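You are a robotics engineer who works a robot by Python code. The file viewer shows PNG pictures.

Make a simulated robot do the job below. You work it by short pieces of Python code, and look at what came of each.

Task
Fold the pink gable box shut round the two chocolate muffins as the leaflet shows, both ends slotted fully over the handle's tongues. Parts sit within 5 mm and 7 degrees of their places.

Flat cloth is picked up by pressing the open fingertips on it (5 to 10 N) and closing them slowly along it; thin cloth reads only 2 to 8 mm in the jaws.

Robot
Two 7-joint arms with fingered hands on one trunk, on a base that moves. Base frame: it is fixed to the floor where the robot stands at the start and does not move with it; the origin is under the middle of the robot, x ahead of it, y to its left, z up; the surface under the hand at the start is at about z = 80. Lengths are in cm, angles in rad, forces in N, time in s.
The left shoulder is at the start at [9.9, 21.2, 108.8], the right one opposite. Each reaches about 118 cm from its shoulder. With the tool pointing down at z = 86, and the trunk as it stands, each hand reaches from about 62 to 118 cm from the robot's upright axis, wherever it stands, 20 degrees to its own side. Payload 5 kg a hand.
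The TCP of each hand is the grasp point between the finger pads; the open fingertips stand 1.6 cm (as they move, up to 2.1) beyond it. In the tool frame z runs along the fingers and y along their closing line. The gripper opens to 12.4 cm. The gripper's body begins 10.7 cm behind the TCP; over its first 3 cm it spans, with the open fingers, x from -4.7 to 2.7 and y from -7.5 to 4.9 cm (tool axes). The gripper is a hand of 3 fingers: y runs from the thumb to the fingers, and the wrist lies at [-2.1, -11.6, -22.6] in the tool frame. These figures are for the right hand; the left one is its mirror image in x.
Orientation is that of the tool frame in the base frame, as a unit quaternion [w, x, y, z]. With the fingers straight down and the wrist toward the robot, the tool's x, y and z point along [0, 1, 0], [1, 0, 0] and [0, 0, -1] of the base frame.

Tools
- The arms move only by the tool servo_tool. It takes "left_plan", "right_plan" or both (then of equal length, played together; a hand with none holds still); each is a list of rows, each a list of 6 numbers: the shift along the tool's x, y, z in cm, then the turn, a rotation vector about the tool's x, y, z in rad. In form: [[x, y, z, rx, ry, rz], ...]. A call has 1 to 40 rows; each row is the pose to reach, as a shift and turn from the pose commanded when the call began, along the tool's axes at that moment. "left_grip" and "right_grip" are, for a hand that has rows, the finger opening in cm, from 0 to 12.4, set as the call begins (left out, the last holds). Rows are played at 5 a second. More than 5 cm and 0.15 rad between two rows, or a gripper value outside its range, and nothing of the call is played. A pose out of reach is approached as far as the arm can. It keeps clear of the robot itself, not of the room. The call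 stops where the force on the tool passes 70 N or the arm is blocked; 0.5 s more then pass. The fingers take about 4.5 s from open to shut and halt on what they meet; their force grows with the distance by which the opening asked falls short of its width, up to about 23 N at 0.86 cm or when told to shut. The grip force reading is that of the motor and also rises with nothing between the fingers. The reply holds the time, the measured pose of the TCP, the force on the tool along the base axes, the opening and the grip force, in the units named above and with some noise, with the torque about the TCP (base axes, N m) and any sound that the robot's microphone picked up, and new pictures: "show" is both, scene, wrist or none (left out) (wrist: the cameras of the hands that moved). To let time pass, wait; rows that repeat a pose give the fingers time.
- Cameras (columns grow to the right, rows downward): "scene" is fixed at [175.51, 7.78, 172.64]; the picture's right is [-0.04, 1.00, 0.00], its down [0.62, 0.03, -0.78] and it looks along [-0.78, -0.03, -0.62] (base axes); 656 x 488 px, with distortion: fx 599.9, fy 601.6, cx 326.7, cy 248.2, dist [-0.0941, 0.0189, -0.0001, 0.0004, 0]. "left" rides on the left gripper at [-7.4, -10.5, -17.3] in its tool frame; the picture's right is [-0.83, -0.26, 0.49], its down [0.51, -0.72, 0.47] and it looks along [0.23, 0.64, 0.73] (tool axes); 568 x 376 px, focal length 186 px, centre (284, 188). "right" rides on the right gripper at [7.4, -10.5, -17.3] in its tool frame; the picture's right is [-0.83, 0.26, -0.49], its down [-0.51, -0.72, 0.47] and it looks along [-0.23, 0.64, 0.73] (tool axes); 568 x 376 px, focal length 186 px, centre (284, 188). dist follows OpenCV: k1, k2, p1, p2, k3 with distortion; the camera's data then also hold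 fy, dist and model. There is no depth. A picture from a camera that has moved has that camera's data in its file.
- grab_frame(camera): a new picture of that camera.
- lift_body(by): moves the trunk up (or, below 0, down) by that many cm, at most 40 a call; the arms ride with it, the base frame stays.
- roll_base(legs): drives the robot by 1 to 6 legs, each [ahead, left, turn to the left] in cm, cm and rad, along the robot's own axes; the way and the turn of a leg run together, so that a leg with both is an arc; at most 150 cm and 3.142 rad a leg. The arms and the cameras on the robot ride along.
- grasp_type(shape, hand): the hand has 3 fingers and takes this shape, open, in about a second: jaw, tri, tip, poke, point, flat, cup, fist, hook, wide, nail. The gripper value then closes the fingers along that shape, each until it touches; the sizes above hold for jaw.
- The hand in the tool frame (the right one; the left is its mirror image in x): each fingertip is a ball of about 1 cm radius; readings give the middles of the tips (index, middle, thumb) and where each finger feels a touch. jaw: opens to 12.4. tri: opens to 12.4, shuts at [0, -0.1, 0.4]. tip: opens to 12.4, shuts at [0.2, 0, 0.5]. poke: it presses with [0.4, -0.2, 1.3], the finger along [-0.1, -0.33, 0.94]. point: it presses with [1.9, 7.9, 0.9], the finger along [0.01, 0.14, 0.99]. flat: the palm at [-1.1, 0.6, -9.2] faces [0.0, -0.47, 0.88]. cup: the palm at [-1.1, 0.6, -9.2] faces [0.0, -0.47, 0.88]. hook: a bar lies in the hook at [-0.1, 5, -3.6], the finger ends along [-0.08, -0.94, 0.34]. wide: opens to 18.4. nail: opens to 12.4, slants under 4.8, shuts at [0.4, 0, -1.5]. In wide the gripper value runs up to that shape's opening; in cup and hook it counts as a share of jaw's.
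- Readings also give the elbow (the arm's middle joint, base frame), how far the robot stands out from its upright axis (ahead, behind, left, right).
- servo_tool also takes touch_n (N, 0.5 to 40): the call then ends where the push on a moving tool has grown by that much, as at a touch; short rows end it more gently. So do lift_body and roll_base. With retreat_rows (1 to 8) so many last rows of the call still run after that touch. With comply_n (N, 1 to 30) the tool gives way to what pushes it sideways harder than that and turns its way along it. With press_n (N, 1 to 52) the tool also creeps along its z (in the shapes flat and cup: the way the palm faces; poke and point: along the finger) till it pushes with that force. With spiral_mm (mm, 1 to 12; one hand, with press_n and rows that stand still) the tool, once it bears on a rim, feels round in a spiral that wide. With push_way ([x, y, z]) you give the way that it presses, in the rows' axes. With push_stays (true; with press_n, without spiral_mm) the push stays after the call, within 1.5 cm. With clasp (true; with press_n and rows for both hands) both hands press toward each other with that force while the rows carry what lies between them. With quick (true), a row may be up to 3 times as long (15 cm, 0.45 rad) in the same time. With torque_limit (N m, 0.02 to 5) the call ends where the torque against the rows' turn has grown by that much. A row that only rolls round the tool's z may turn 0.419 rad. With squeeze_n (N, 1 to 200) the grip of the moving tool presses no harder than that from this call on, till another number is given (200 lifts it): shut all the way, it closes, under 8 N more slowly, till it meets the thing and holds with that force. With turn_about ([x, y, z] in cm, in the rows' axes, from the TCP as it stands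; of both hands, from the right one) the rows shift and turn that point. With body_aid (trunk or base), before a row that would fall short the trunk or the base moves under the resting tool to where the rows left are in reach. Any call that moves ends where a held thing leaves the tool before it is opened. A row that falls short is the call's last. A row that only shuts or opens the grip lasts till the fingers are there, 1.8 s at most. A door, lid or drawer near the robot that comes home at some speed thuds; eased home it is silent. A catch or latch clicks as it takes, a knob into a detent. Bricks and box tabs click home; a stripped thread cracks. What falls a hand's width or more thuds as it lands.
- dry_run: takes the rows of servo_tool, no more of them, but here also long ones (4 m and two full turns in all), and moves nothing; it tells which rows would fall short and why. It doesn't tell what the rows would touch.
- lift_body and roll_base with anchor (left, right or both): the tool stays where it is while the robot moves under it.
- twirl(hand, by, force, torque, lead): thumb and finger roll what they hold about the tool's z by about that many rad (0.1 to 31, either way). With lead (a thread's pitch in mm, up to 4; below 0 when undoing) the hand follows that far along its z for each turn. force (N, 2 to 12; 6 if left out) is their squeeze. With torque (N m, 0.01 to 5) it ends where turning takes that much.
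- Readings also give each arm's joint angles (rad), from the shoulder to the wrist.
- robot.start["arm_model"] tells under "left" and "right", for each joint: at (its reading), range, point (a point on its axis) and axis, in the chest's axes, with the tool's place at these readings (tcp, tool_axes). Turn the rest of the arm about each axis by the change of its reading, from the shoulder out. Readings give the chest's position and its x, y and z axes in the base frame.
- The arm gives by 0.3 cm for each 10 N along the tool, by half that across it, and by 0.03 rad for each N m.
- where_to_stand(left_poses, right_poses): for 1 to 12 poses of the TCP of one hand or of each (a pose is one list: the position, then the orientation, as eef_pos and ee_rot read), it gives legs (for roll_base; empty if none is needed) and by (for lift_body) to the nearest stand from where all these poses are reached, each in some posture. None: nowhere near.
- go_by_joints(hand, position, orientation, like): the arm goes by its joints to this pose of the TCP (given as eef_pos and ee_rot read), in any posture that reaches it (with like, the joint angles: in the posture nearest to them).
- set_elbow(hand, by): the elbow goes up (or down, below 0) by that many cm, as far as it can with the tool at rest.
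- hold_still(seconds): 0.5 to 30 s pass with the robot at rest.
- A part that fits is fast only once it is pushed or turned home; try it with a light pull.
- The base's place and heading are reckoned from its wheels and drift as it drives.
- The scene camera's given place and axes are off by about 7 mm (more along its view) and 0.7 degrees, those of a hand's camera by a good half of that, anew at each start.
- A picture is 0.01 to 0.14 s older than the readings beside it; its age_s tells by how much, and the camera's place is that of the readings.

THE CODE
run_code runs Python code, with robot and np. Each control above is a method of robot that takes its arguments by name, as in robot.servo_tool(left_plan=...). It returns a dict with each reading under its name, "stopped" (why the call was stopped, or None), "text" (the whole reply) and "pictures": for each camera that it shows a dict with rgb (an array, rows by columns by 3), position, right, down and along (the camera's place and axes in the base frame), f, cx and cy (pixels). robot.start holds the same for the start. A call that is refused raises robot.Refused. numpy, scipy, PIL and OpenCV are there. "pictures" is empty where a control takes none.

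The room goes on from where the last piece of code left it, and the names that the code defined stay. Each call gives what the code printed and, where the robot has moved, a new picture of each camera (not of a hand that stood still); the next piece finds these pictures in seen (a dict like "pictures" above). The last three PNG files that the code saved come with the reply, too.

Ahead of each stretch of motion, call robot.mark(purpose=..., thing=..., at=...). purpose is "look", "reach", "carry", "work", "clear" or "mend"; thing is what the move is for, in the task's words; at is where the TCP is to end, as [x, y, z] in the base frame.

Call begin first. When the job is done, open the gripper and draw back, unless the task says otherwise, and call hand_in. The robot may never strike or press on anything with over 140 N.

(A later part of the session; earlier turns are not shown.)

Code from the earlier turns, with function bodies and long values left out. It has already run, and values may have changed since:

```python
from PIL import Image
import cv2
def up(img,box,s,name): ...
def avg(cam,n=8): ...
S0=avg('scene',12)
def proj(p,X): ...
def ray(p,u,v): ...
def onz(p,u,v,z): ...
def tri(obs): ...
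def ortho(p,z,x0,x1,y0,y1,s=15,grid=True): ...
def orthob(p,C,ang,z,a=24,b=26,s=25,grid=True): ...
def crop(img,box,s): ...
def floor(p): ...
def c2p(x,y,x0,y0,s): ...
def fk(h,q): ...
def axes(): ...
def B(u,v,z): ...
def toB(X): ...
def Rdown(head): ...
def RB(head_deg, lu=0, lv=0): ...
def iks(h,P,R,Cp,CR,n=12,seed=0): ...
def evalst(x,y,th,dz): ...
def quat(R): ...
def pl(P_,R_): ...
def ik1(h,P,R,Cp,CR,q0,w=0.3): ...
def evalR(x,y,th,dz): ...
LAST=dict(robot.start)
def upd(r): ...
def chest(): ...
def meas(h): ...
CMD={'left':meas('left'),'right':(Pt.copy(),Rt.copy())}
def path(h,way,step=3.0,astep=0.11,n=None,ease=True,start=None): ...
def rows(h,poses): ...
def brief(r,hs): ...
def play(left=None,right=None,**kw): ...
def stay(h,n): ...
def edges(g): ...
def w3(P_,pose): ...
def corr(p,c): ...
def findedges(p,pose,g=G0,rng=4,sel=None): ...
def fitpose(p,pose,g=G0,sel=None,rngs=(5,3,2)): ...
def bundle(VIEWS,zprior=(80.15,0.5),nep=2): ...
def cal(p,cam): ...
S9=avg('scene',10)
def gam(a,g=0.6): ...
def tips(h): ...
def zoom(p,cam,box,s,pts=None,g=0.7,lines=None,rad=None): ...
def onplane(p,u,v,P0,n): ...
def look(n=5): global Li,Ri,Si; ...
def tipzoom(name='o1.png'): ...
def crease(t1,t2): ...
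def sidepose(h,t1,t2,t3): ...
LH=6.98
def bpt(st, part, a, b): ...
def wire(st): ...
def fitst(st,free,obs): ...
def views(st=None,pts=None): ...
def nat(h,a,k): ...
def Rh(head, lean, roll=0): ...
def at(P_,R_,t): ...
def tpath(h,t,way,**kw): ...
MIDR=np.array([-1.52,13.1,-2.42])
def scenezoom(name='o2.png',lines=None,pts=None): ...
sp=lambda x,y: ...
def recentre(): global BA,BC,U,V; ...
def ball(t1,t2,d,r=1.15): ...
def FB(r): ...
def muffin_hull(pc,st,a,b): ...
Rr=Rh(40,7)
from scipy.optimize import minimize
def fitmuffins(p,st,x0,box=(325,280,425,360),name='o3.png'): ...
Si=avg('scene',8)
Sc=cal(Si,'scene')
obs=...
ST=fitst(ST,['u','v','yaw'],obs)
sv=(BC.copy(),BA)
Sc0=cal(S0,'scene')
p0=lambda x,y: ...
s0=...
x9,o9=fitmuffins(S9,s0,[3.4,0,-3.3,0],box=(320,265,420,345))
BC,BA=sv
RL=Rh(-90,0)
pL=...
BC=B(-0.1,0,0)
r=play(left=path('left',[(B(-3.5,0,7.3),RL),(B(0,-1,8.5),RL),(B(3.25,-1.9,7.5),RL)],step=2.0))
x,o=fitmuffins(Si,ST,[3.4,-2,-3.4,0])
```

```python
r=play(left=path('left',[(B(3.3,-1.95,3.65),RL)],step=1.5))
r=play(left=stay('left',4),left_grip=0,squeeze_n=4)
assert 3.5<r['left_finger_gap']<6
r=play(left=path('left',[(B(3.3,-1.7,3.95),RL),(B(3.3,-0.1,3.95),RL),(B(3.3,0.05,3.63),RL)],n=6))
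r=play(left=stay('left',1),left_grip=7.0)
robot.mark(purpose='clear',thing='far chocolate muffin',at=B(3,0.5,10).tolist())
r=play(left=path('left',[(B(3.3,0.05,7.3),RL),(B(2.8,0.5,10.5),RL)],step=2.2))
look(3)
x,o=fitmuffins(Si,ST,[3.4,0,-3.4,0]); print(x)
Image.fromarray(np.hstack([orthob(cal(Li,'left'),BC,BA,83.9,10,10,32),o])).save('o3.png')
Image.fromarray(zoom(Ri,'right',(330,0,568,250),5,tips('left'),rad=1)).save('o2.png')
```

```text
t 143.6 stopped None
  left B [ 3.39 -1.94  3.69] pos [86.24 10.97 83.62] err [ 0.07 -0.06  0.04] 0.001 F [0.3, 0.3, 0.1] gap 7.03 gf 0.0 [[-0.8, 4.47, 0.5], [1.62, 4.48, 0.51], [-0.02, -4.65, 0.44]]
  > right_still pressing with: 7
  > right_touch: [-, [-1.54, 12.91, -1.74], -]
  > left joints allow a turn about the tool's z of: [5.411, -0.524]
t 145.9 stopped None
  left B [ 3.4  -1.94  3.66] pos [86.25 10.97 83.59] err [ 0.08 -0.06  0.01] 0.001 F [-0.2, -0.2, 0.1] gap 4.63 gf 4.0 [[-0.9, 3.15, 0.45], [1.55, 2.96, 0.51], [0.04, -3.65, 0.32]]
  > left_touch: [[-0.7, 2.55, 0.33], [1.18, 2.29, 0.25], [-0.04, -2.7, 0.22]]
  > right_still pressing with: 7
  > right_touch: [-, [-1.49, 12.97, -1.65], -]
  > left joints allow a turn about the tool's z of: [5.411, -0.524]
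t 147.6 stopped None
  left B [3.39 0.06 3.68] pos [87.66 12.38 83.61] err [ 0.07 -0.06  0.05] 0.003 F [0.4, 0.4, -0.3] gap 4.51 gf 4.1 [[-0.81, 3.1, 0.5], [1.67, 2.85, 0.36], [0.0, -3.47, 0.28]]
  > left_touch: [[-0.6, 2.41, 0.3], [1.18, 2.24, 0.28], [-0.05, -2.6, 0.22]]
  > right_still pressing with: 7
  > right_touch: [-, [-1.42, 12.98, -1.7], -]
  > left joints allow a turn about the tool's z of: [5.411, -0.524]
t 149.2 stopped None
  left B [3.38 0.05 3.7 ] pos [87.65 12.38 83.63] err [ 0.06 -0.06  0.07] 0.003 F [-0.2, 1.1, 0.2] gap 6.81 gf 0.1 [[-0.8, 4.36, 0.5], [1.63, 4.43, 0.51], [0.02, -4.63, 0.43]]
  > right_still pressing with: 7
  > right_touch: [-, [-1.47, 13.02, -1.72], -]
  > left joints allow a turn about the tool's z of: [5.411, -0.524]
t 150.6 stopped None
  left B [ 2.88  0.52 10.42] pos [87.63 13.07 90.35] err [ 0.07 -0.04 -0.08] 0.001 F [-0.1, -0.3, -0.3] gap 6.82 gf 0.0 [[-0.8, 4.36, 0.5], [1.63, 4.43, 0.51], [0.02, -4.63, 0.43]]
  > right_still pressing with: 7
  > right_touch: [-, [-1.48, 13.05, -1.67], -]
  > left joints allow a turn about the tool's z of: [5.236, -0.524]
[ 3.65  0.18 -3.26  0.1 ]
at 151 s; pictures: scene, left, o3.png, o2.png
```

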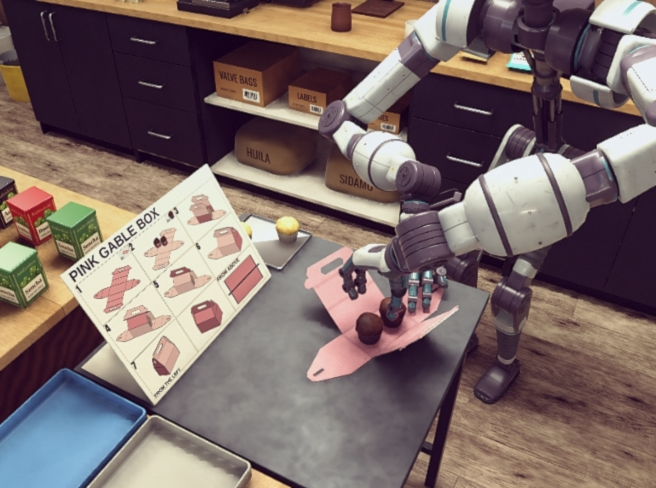

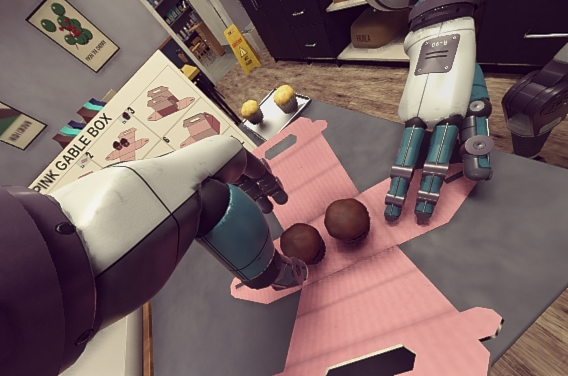

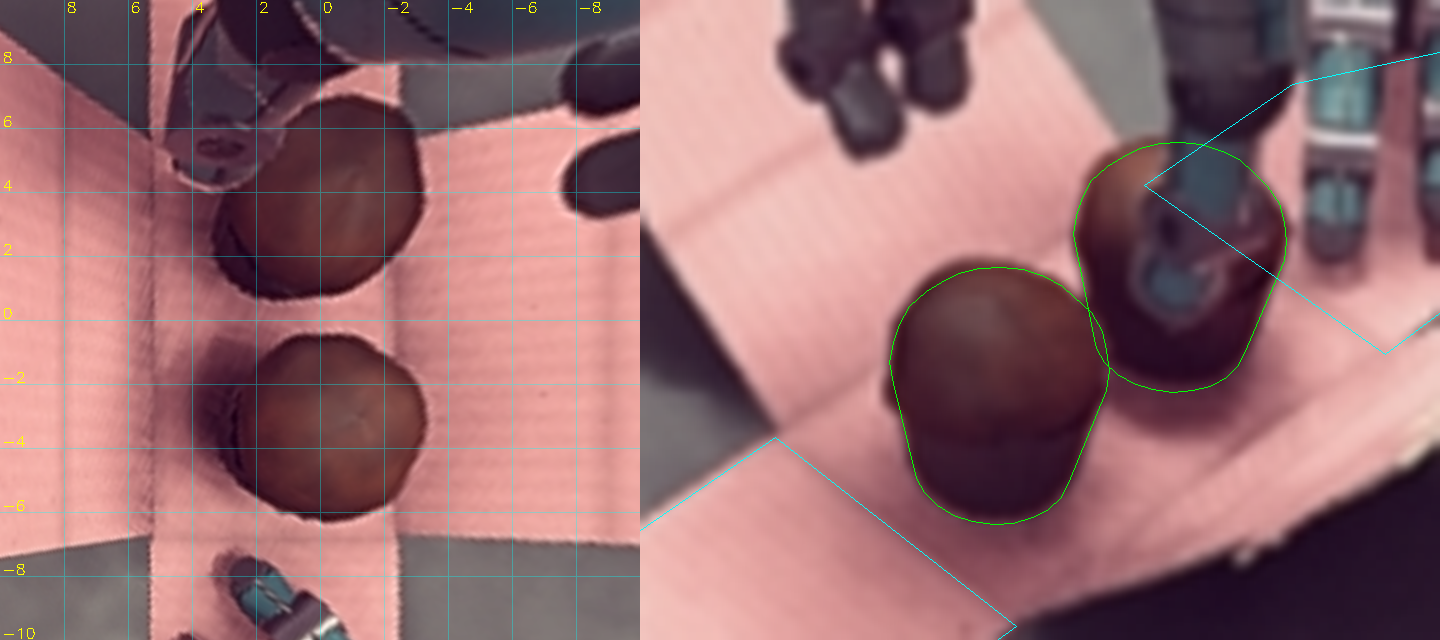

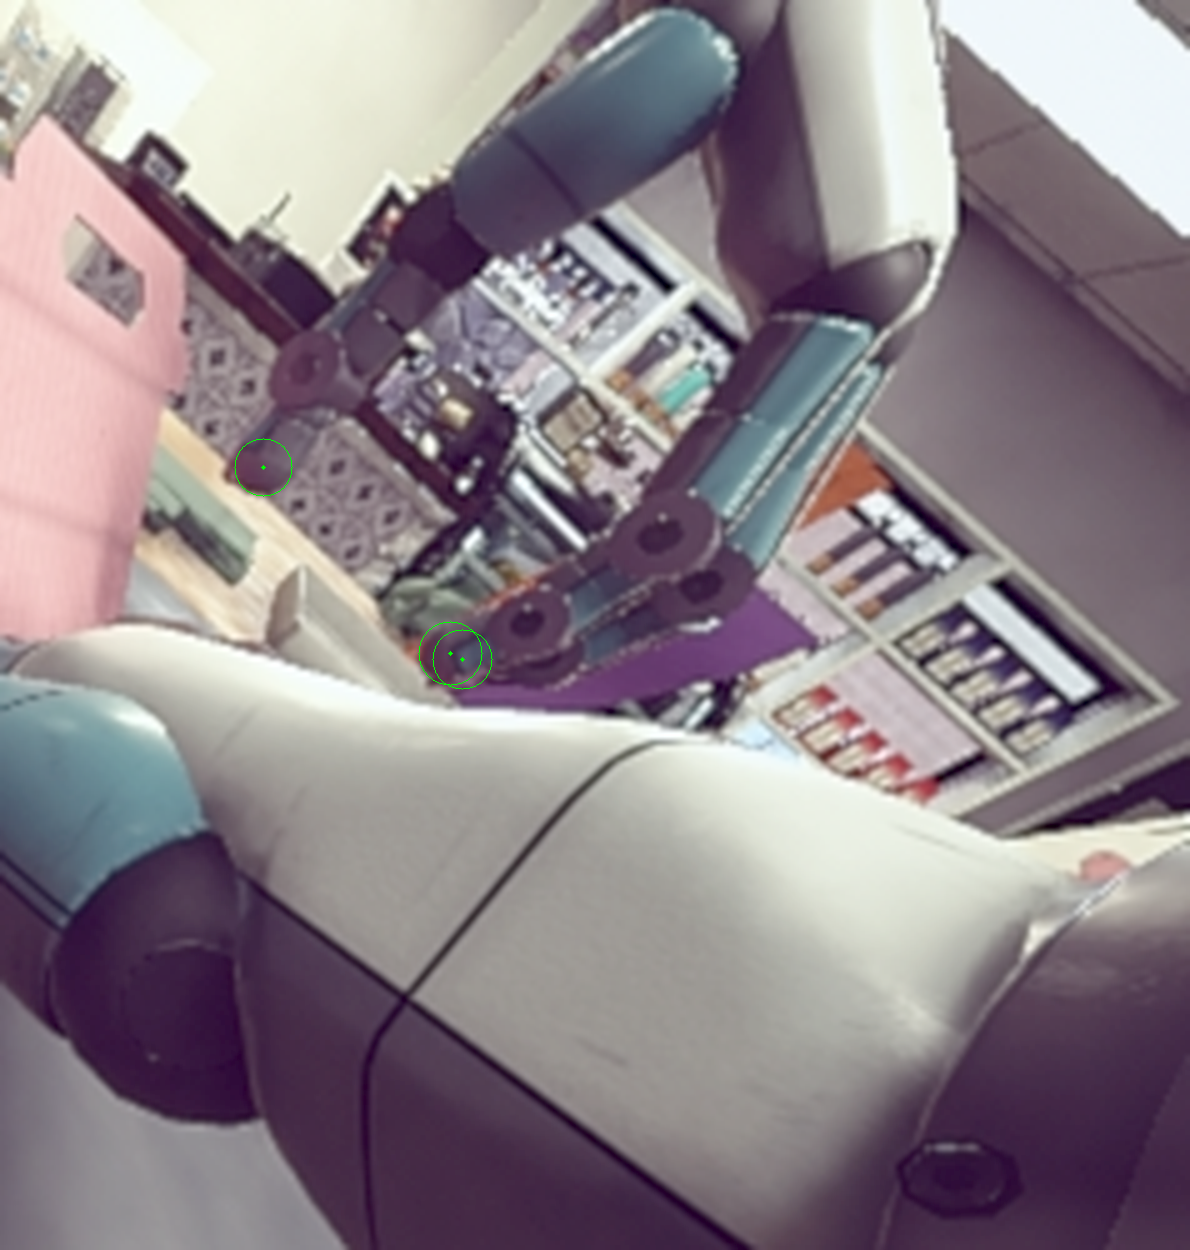

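```python
THL=np.array([0.0,-5.85,0.35])
robot.mark(purpose='reach',thing='sides of the pink gable box',at=at(B(-0.4,13.7,8.3),Rh(-90,45),THL)[0].tolist())
CMD['right']=meas('right')
pL=tpath('left',THL,[(B(1.5,8.5,15.3),Rh(-90,14)),(B(0,16.5,15.2),Rh(-90,35)),(B(-0.4,16.7,11),Rh(-90,44)),(B(-0.4,13.6,8.3),Rh(-90,45))],step=2.4,astep=0.09)
pR=tpath('right',MIDR,[(B(-9.1,0.7,3),Rr),(B(-10.5,-4,4),Rh(44,8)),(B(-10.3,-13,4.2),Rh(58,12)),(B(-4.0,-14,4.8),Rh(68,18))],n=len(pL),step=2.4,astep=0.09)
print(len(pL),robot.dry_run(left_plan=rows('left',pL),right_plan=rows('right',pR))['text'])
r=play(left=pL,right=pR,left_grip=9.6)
print(np.round(toB(tips('left')),2),np.round(toB(tips('right')),2),LAST['left_joint angles'],LAST['right_joint angles'])
look(3); views(ST)
```

```text
12 every row is in reach
left fingertips at the last pose, as now bent (base frame): [[88.9, 19.9, 95.3], [90.6, 18.1, 95.3], [94.1, 23.8, 89.1]]
right fingertips at the last pose, as now bent (base frame): [[70.3, 10.1, 84.5], [72.7, 7.8, 84.2], [63.8, 11.1, 85.8]]
t 153.5 stopped None
  left B [-0.19  9.7  12.82] pos [91.98 21.71 92.75] err [ 0.14 -0.16  0.14] 0.007 F [-0.1, 1.1, -0.1] gap 9.62 gf 0.1 [[-0.8, 5.79, 0.58], [1.54, 5.74, 0.52], [0.0, -5.85, 0.44]]
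  right B [ -9.67 -24.25  -1.76] pos [61.21  4.53 78.17] err [ 0.12 -0.06 -0.21] 0.034 F [-0.2, 0.1, 0.1] gap 11.92 gf 0.0 [[1.7, 11.88, -3.07], [-1.47, 13.08, -2.39], [5.04, 6.96, -5.85]]
  > left joints allow a turn about the tool's z of: [4.712, -1.745]
  > right joints allow a turn about the tool's z of: [0.175, -2.967]
[[-0.96  5.18 16.5 ]
 [ 1.38  5.26 16.49]
 [-0.22 13.54  8.38]] [[ -7.14 -13.9    4.56]
 [ -3.7  -13.85   4.19]
 [-12.3  -17.73   5.9 ]] [1.742, 0.937, -1.728, 1.344, -0.052, 1.143, 1.204] [1.176, 1.038, -1.199, 1.906, 1.611, -0.522, -0.656]
at 153 s; pictures: scene, right, left, o1.png, o2.png
```

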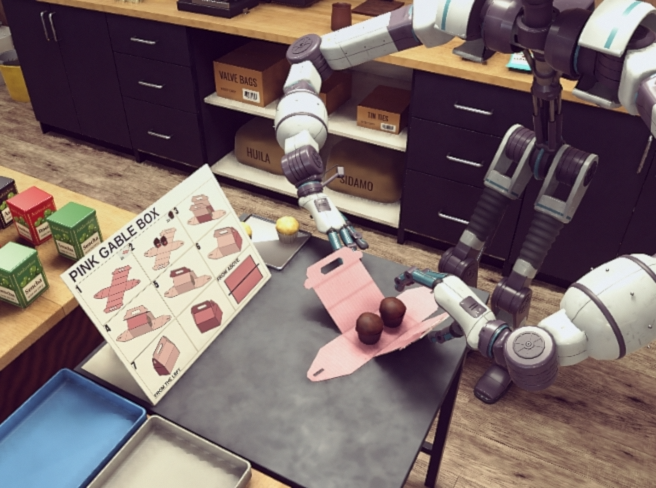

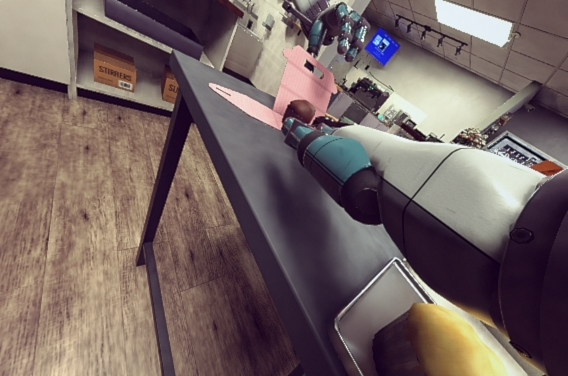

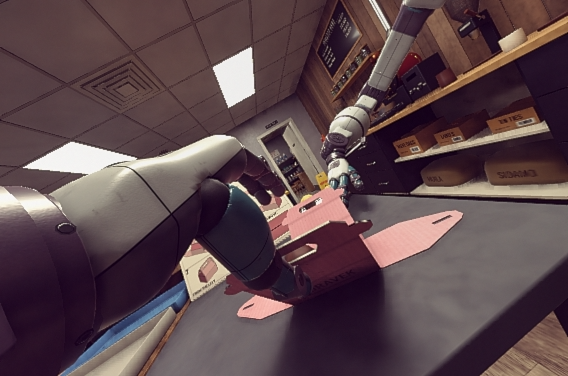

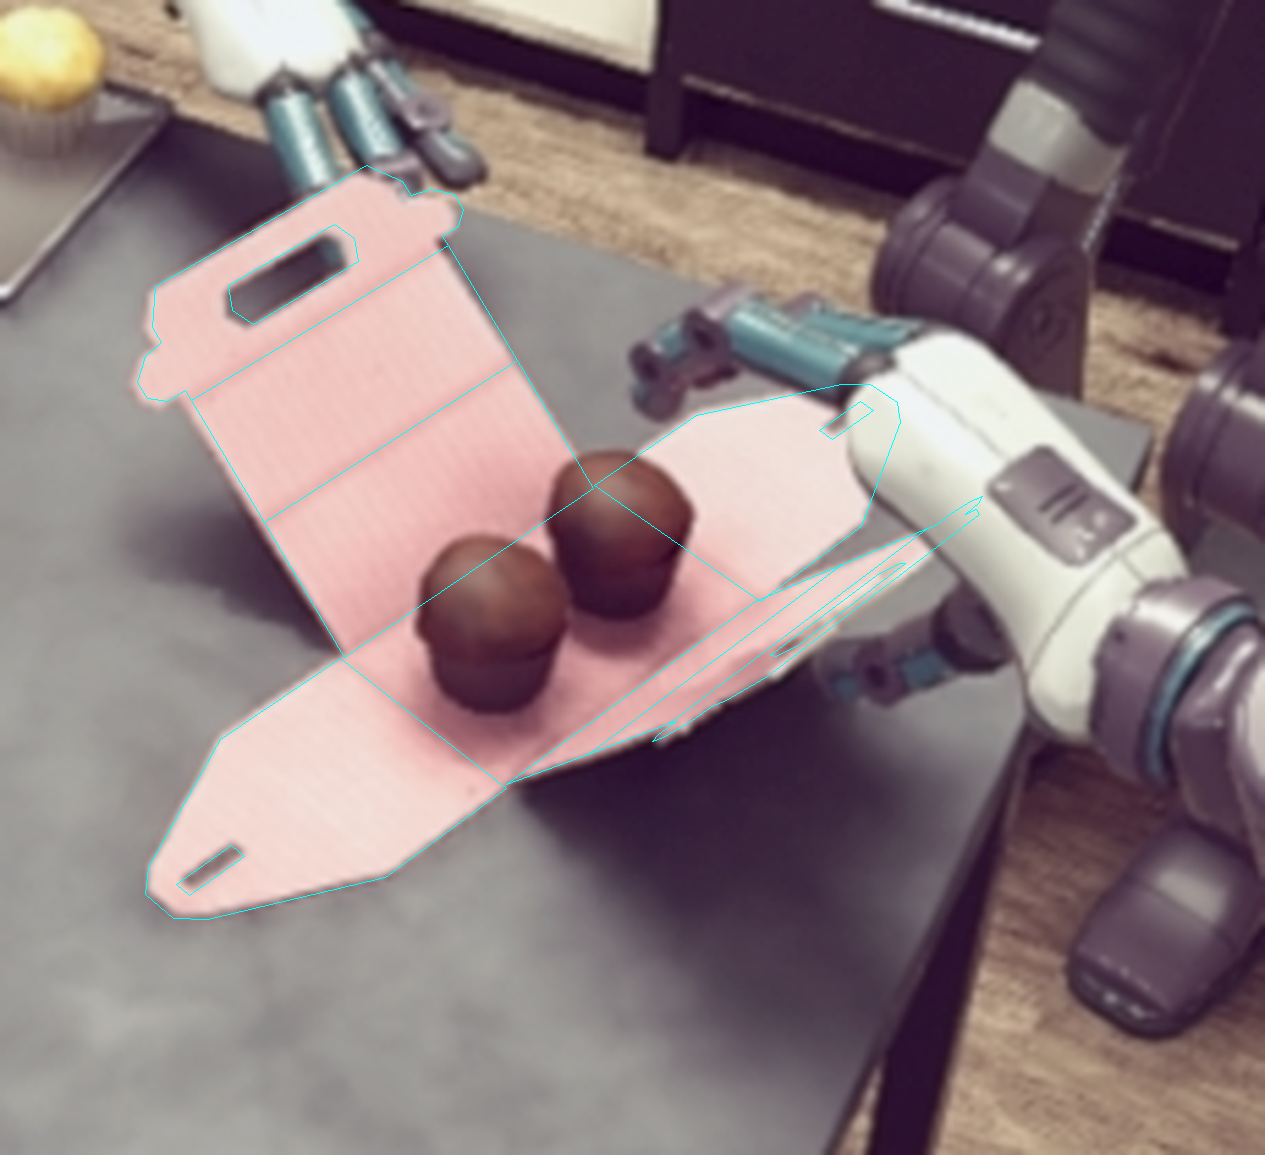

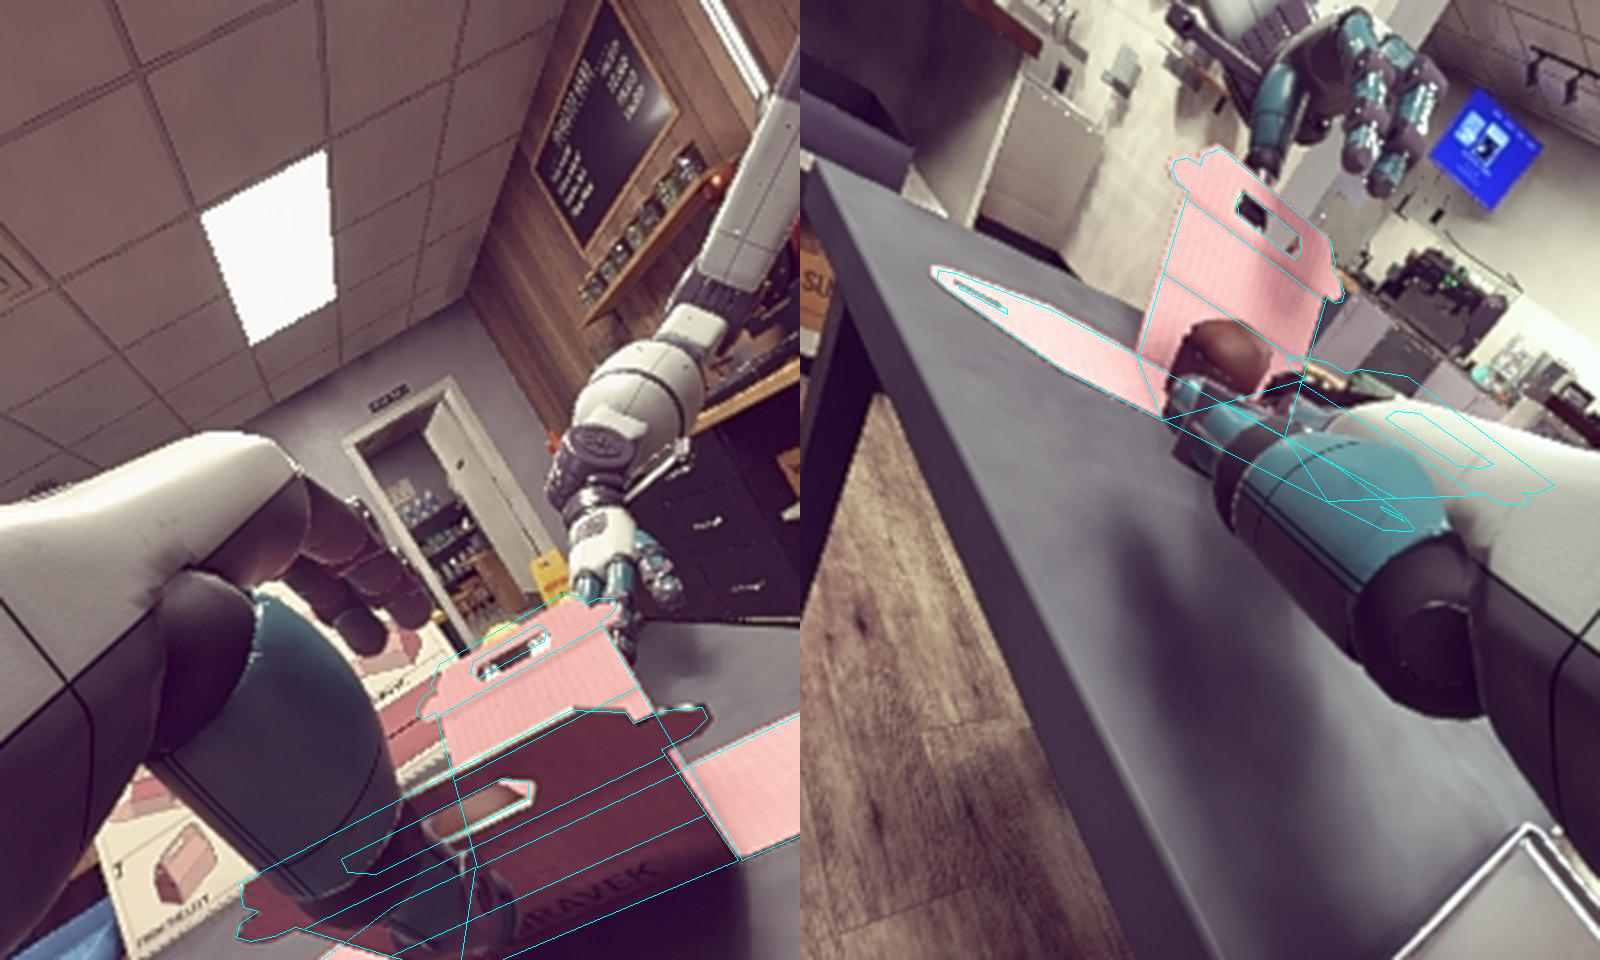

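```python
CMD['right']=meas('right')
wl=[];wr=[]
for tl,tr,ln,rl in [(53,40,45,20),(62,53,43,22),(71,66,41,23),(80,79,38,23),(87,92,35,23)]:
    v,z=ball(tl,tl+3,6.05,1.05); wl.append((B(-0.5,v,z),Rh(-90,ln)))
    v,z=ball(tr,tr+5,4.3-(tr-40)*0.012,1.2); wr.append((B(-3.8,-v,z),Rh(74,rl)))
print(toB(wl[-1][0]),toB(wr[-1][0]))
robot.mark(purpose='work',thing='sides of the pink gable box',at=B(-0.5,0,12.4).tolist())
pL=tpath('left',THL,wl,n=14,astep=1); pR=tpath('right',MIDR,wr,n=14,astep=1)
print(robot.dry_run(left_plan=rows('left',pL),right_plan=rows('right',pR))['text'])
r=play(left=pL,right=pR)
print(np.round(toB(tips('left')),2),np.round(toB(tips('right')),2))
def views(st=None,pts=None,lb=(150,76,400,376),rb=(168,0,418,300)):
    w=wire(st) if st else None
    scenezoom('o1.png',w,pts)
    Image.fromarray(np.hstack([zoom(Li,'left',lb,3.2,lines=w,g=0.7),zoom(Ri,'right',rb,3.2,lines=w,g=0.8)])).save('o2.png')
look(3); ST.update(L1=87,L2=90,L3=90,R1=92,R2=97,R3=97); views(ST)
```

```text
[-0.5         5.69401574 12.14177721] [-3.8        -4.8636667   9.89118783]
every row is in reach
left fingertips at the last pose, as now bent (base frame): [[81.6, 12.7, 98.6], [83.3, 11.1, 98.6], [89.0, 19.0, 92.0]]
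right fingertips at the last pose, as now bent (base frame): [[76.3, 16.3, 89.9], [79.0, 14.2, 89.9], [69.6, 16.6, 90.5]]
t 156.7 stopped None
  left B [-0.31  1.11 15.72] pos [85.8  15.75 95.65] err [ 0.14 -0.13 -0.06] 0.004 F [0.0, 0.7, 0.5] gap 9.49 gf 0.1 [[-0.8, 5.79, 0.58], [1.54, 5.74, 0.52], [0.03, -5.9, 0.26]]
  right B [ -8.65 -15.13   2.54] pos [68.4  10.23 82.47] err [-0.23  0.23 -0.  ] 0.005 F [-1.0, 0.0, 0.0] gap 11.92 gf 0.0 [[1.7, 11.88, -3.07], [-1.47, 13.08, -2.39], [5.04, 6.96, -5.85]]
  > left_touch: [-, -, [-0.12, -5.09, 1.04]]
  > right_touch: [-, [-0.89, 14.21, -2.16], -]
  > left joints allow a turn about the tool's z of: [6.283, -4.363]
  > right joints allow a turn about the tool's z of: [0.175, -2.967]
[[-1.12 -3.96 18.57]
 [ 1.22 -3.89 18.58]
 [-0.27  5.8  12.12]] [[ -7.66  -5.29  10.  ]
 [ -4.24  -4.83   9.85]
 [-12.4   -9.78  10.63]]
at 157 s; pictures: scene, right, left, o1.png, o2.png
```

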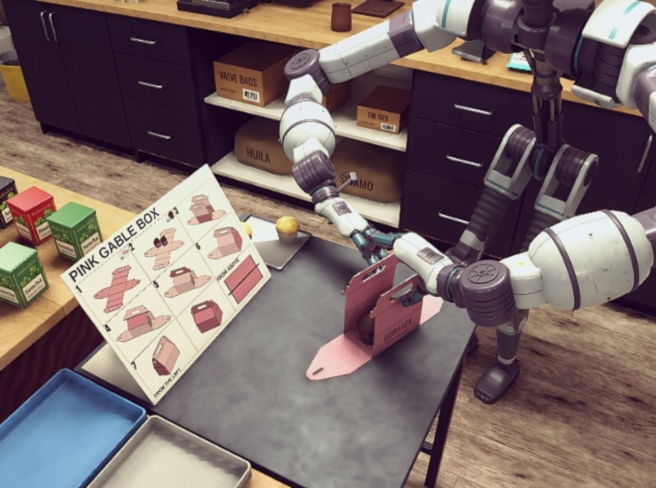

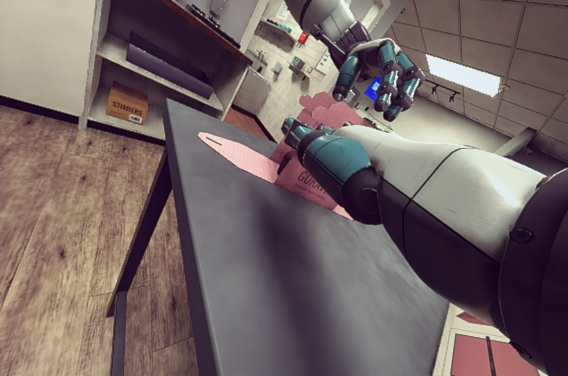

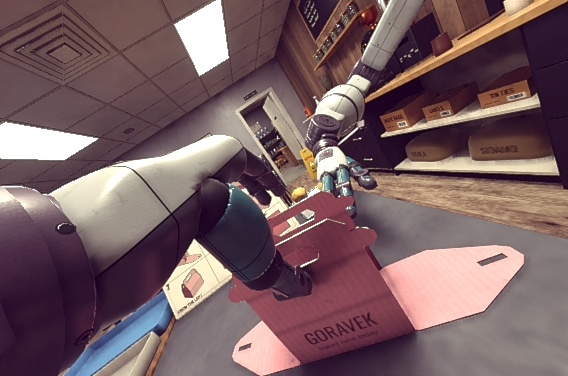

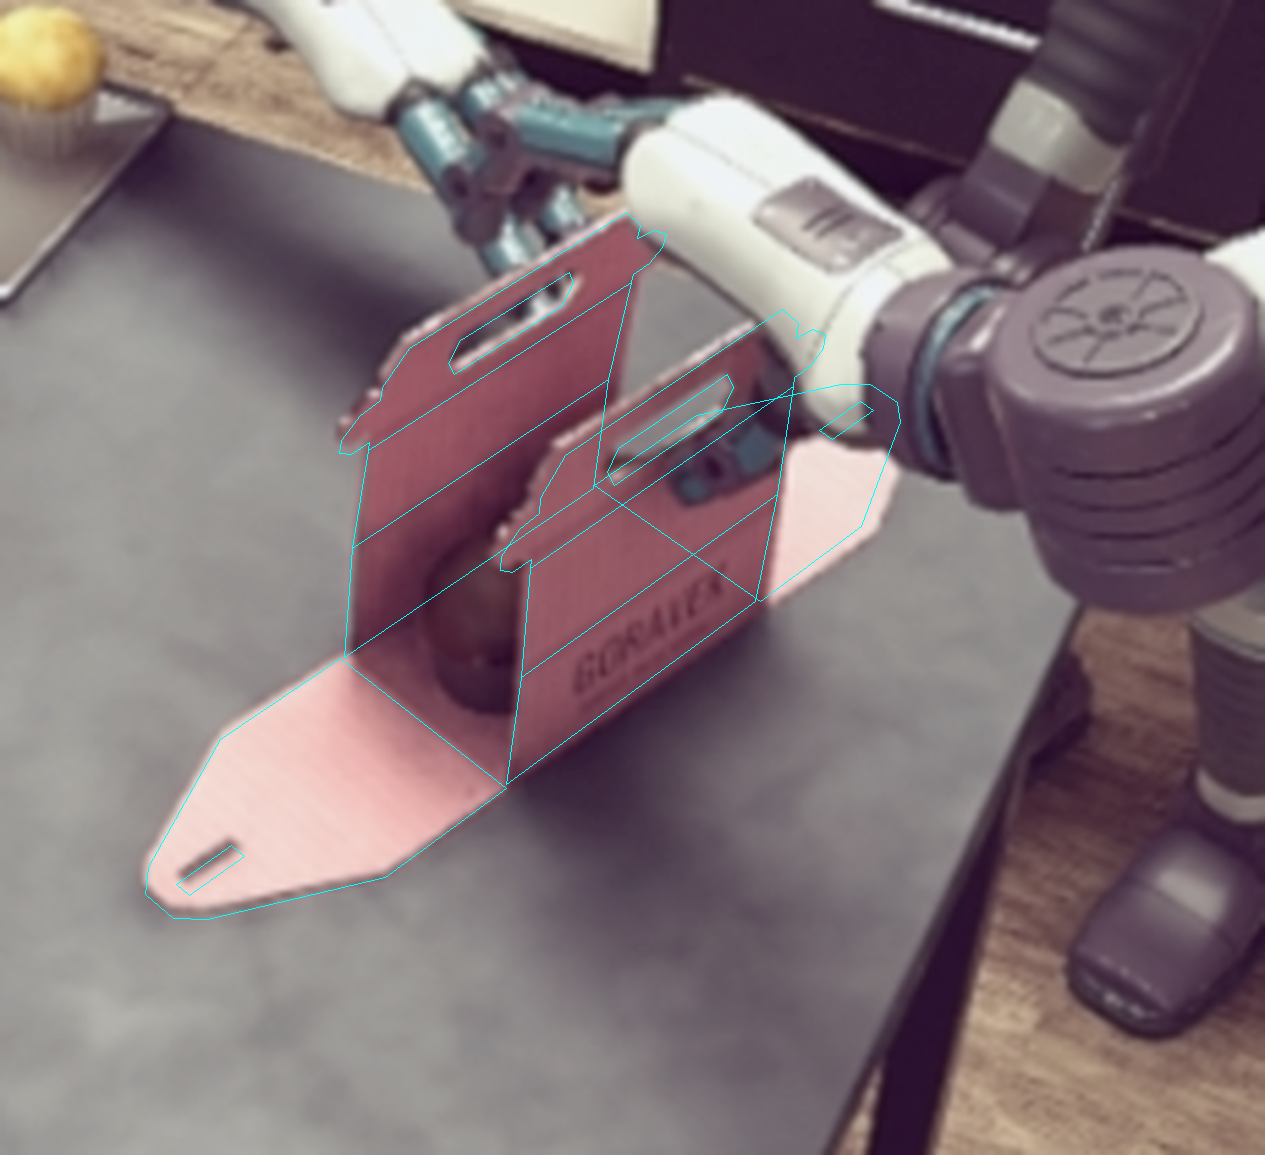

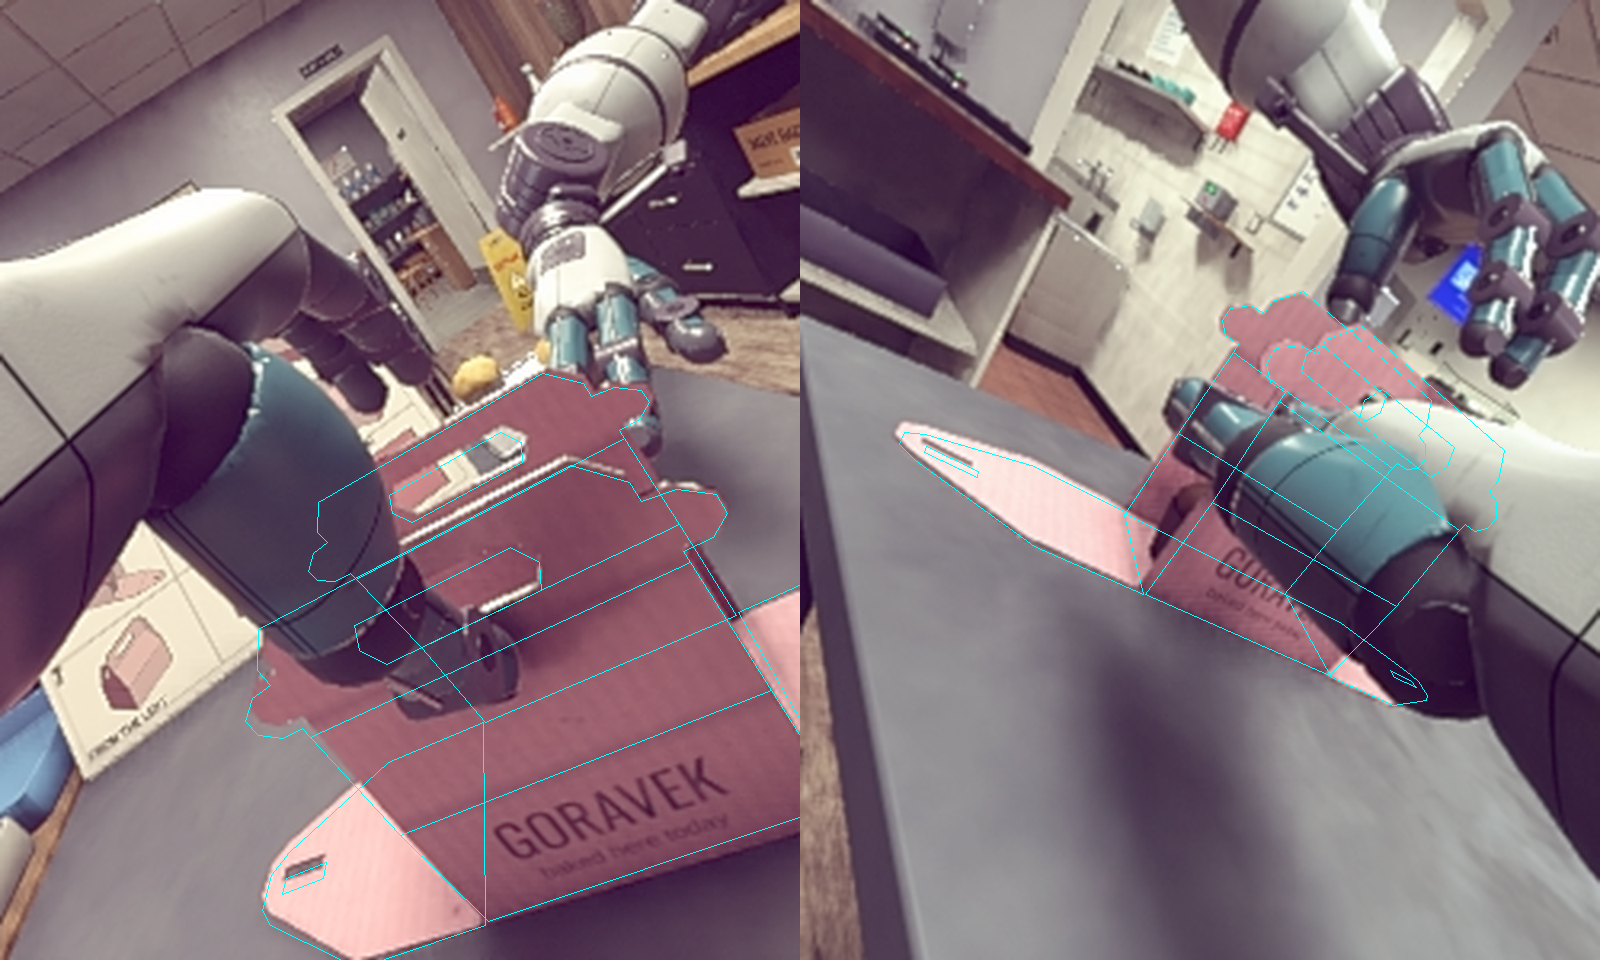

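```python
ST.update(u=-0.05,v=0.13,yaw=-0.9); recentre()
RL=Rh(-90,0)
pL=tpath('left',THL,[(B(-0.45,5.85,12.2),RL)],n=9)
r=play(left=pL)
print(np.round(toB(tips('left')),2))
r=play(left=path('left',[(B(-0.45,0,12.5),RL)],n=7),left_grip=5.5,squeeze_n=10)
print(np.round(toB(tips('left')),2))
look(3); ST.update(L1=96,L2=102,L3=102,R1=96,R2=102,R3=102); views(ST)
```

```text
box [85.29 14.87 79.93] -0.805
t 159.0 stopped None
  left B [-0.22 -0.   12.54] pos [85.13 15.03 92.47] err [ 0.15 -0.17 -0.01] 0.002 F [0.3, -1.0, 0.3] gap 9.24 gf 0.1 [[-0.8, 5.79, 0.58], [1.54, 5.74, 0.52], [-0.02, -5.79, 0.25]]
  > right_touch: [-, [-0.9, 14.38, -2.73], -]
  > left joints allow a turn about the tool's z of: [5.411, -0.524]
[[-1.03 -5.79 11.95]
 [ 1.31 -5.74 12.01]
 [-0.24  5.79 12.3 ]]
t 161.4 stopped None
  left B [-0.21 -0.14 12.44] pos [85.04 14.93 92.37] err [ 0.06 -0.27 -0.06] 0.002 F [-0.3, -0.1, 0.0] gap 4.16 gf 0.9 [[-0.85, 2.66, 0.47], [1.49, 2.78, 0.47], [0.06, -3.43, 0.25]]
  > left_touch: [[-0.78, 1.83, 0.72], -, [0.08, -2.41, 0.65]]
  > left joints allow a turn about the tool's z of: [5.411, -0.524]
[[-1.06 -2.8  11.97]
 [ 1.28 -2.92 11.97]
 [-0.15  3.29 12.19]]
at 161 s; pictures: scene, left, o1.png, o2.png
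```

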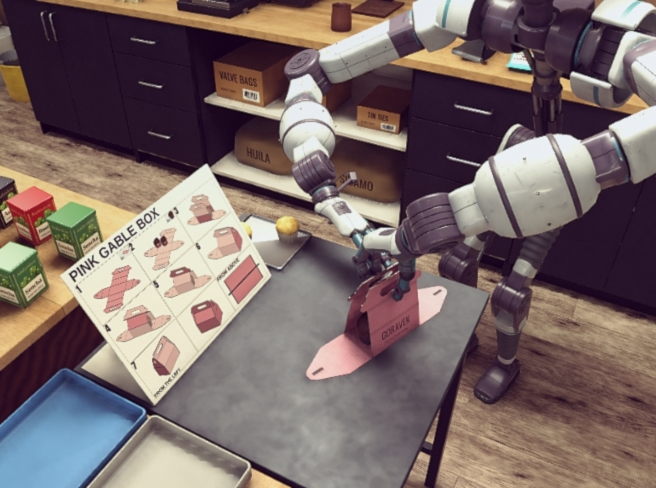

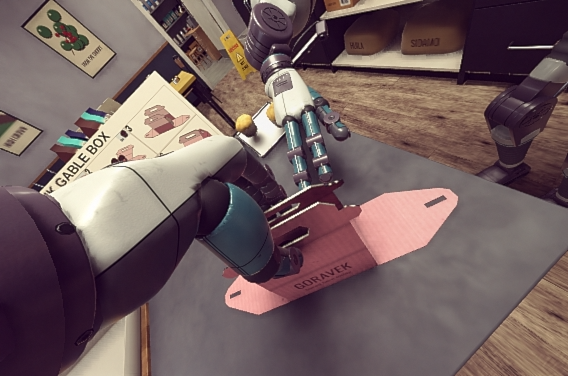

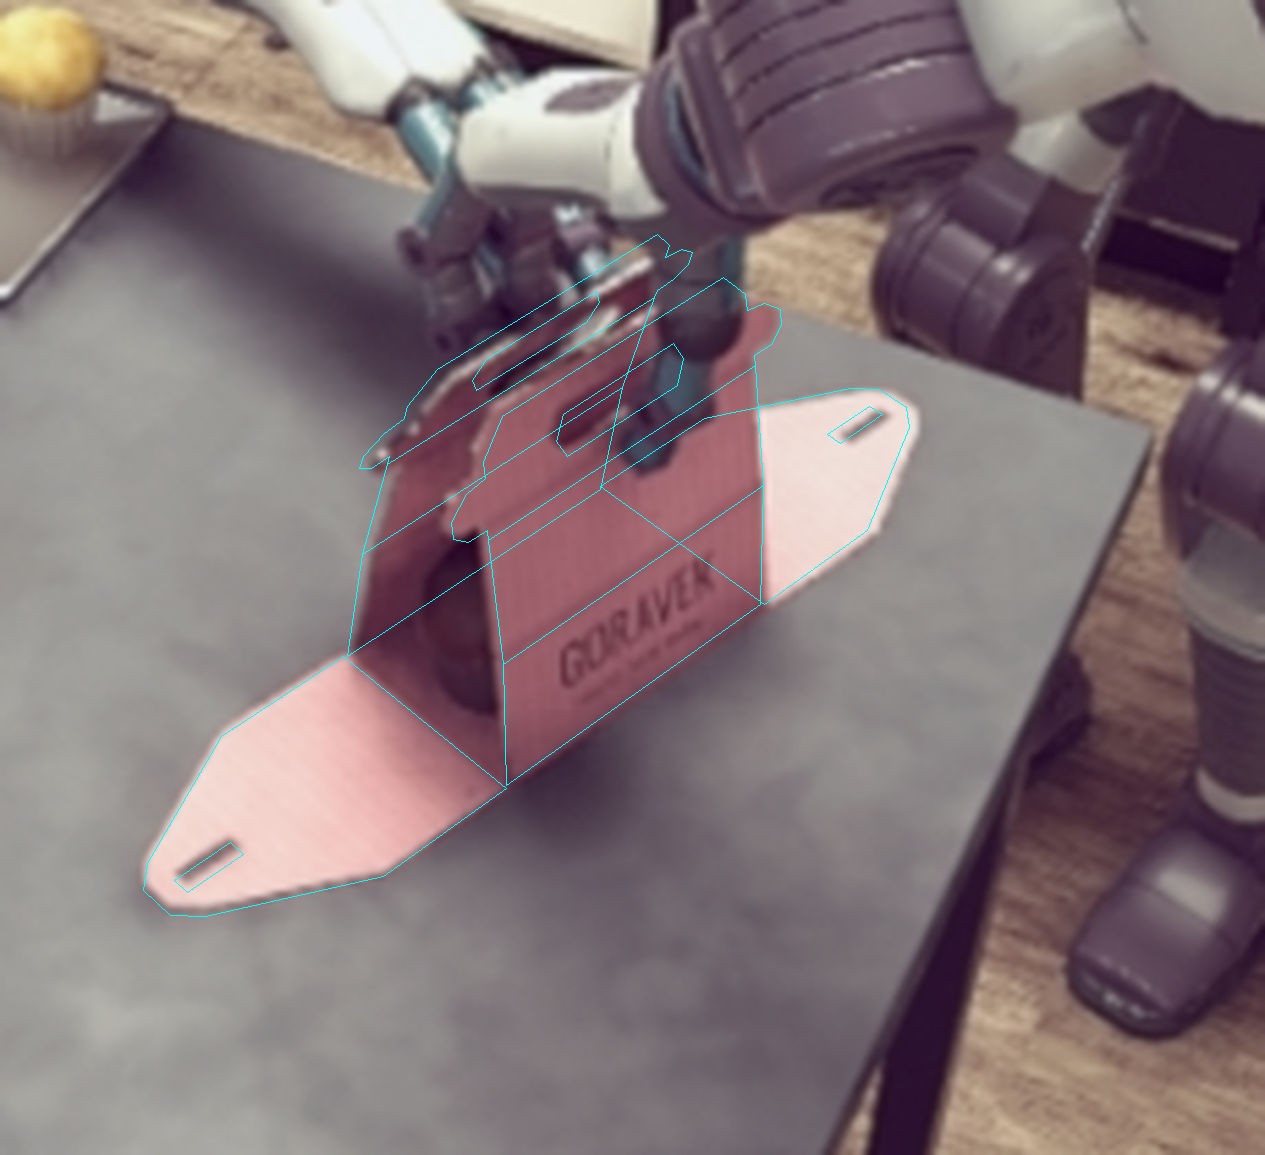

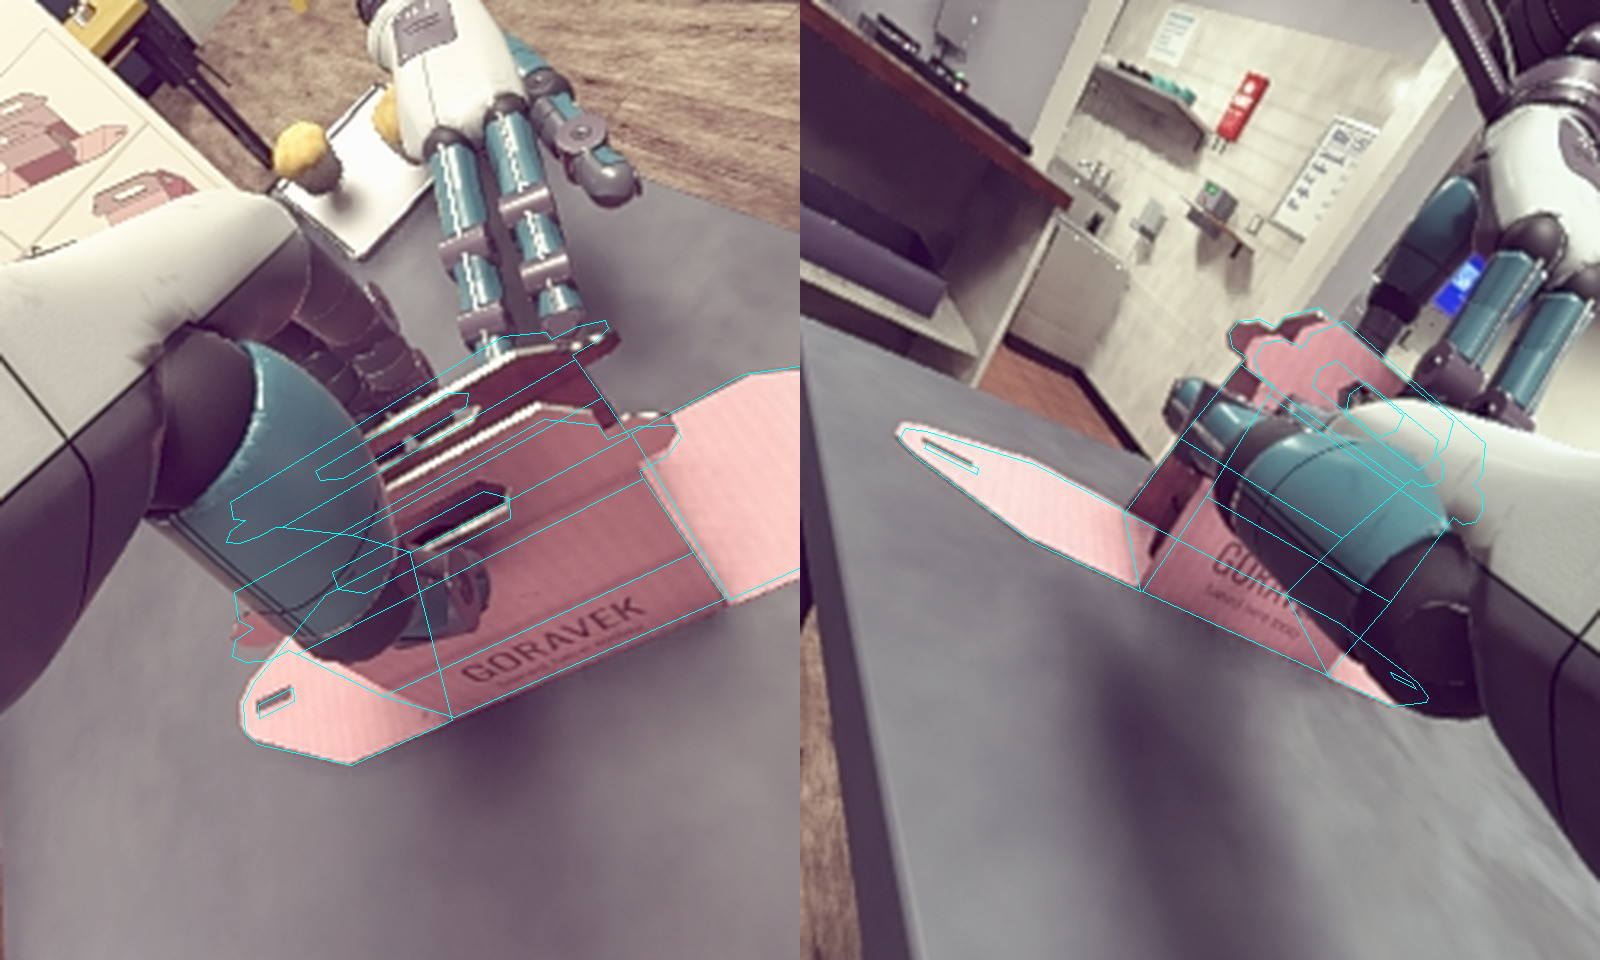

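```python
r=play(left=path('left',[(B(-0.45,-0.05,12.15),RL)],n=5),left_grip=2.6)
print(np.round(toB(tips('left')),2))
look(3); ST.update(L1=102,L2=109,L3=109,R1=102,R2=109,R3=109); views(ST)
```

```text
t 163.1 stopped None
  left B [-0.33 -0.12 12.23] pos [84.97 15.03 92.16] err [ 0.03 -0.13  0.08] 0.003 F [0.2, 0.2, 1.6] gap 2.0 gf 1.0 [[-0.78, 1.61, 0.5], [1.47, 1.68, 0.42], [0.04, -2.28, 0.28]]
  > left_touch: [[-0.75, 0.81, 0.7], [1.49, 0.8, 0.57], [-0.02, -1.45, 0.53]]
  > left joints allow a turn about the tool's z of: [5.411, -0.524]
[[-1.12 -1.73 11.73]
 [ 1.13 -1.8  11.81]
 [-0.29  2.16 11.95]]
at 163 s; pictures: scene, left, o1.png, o2.png
```

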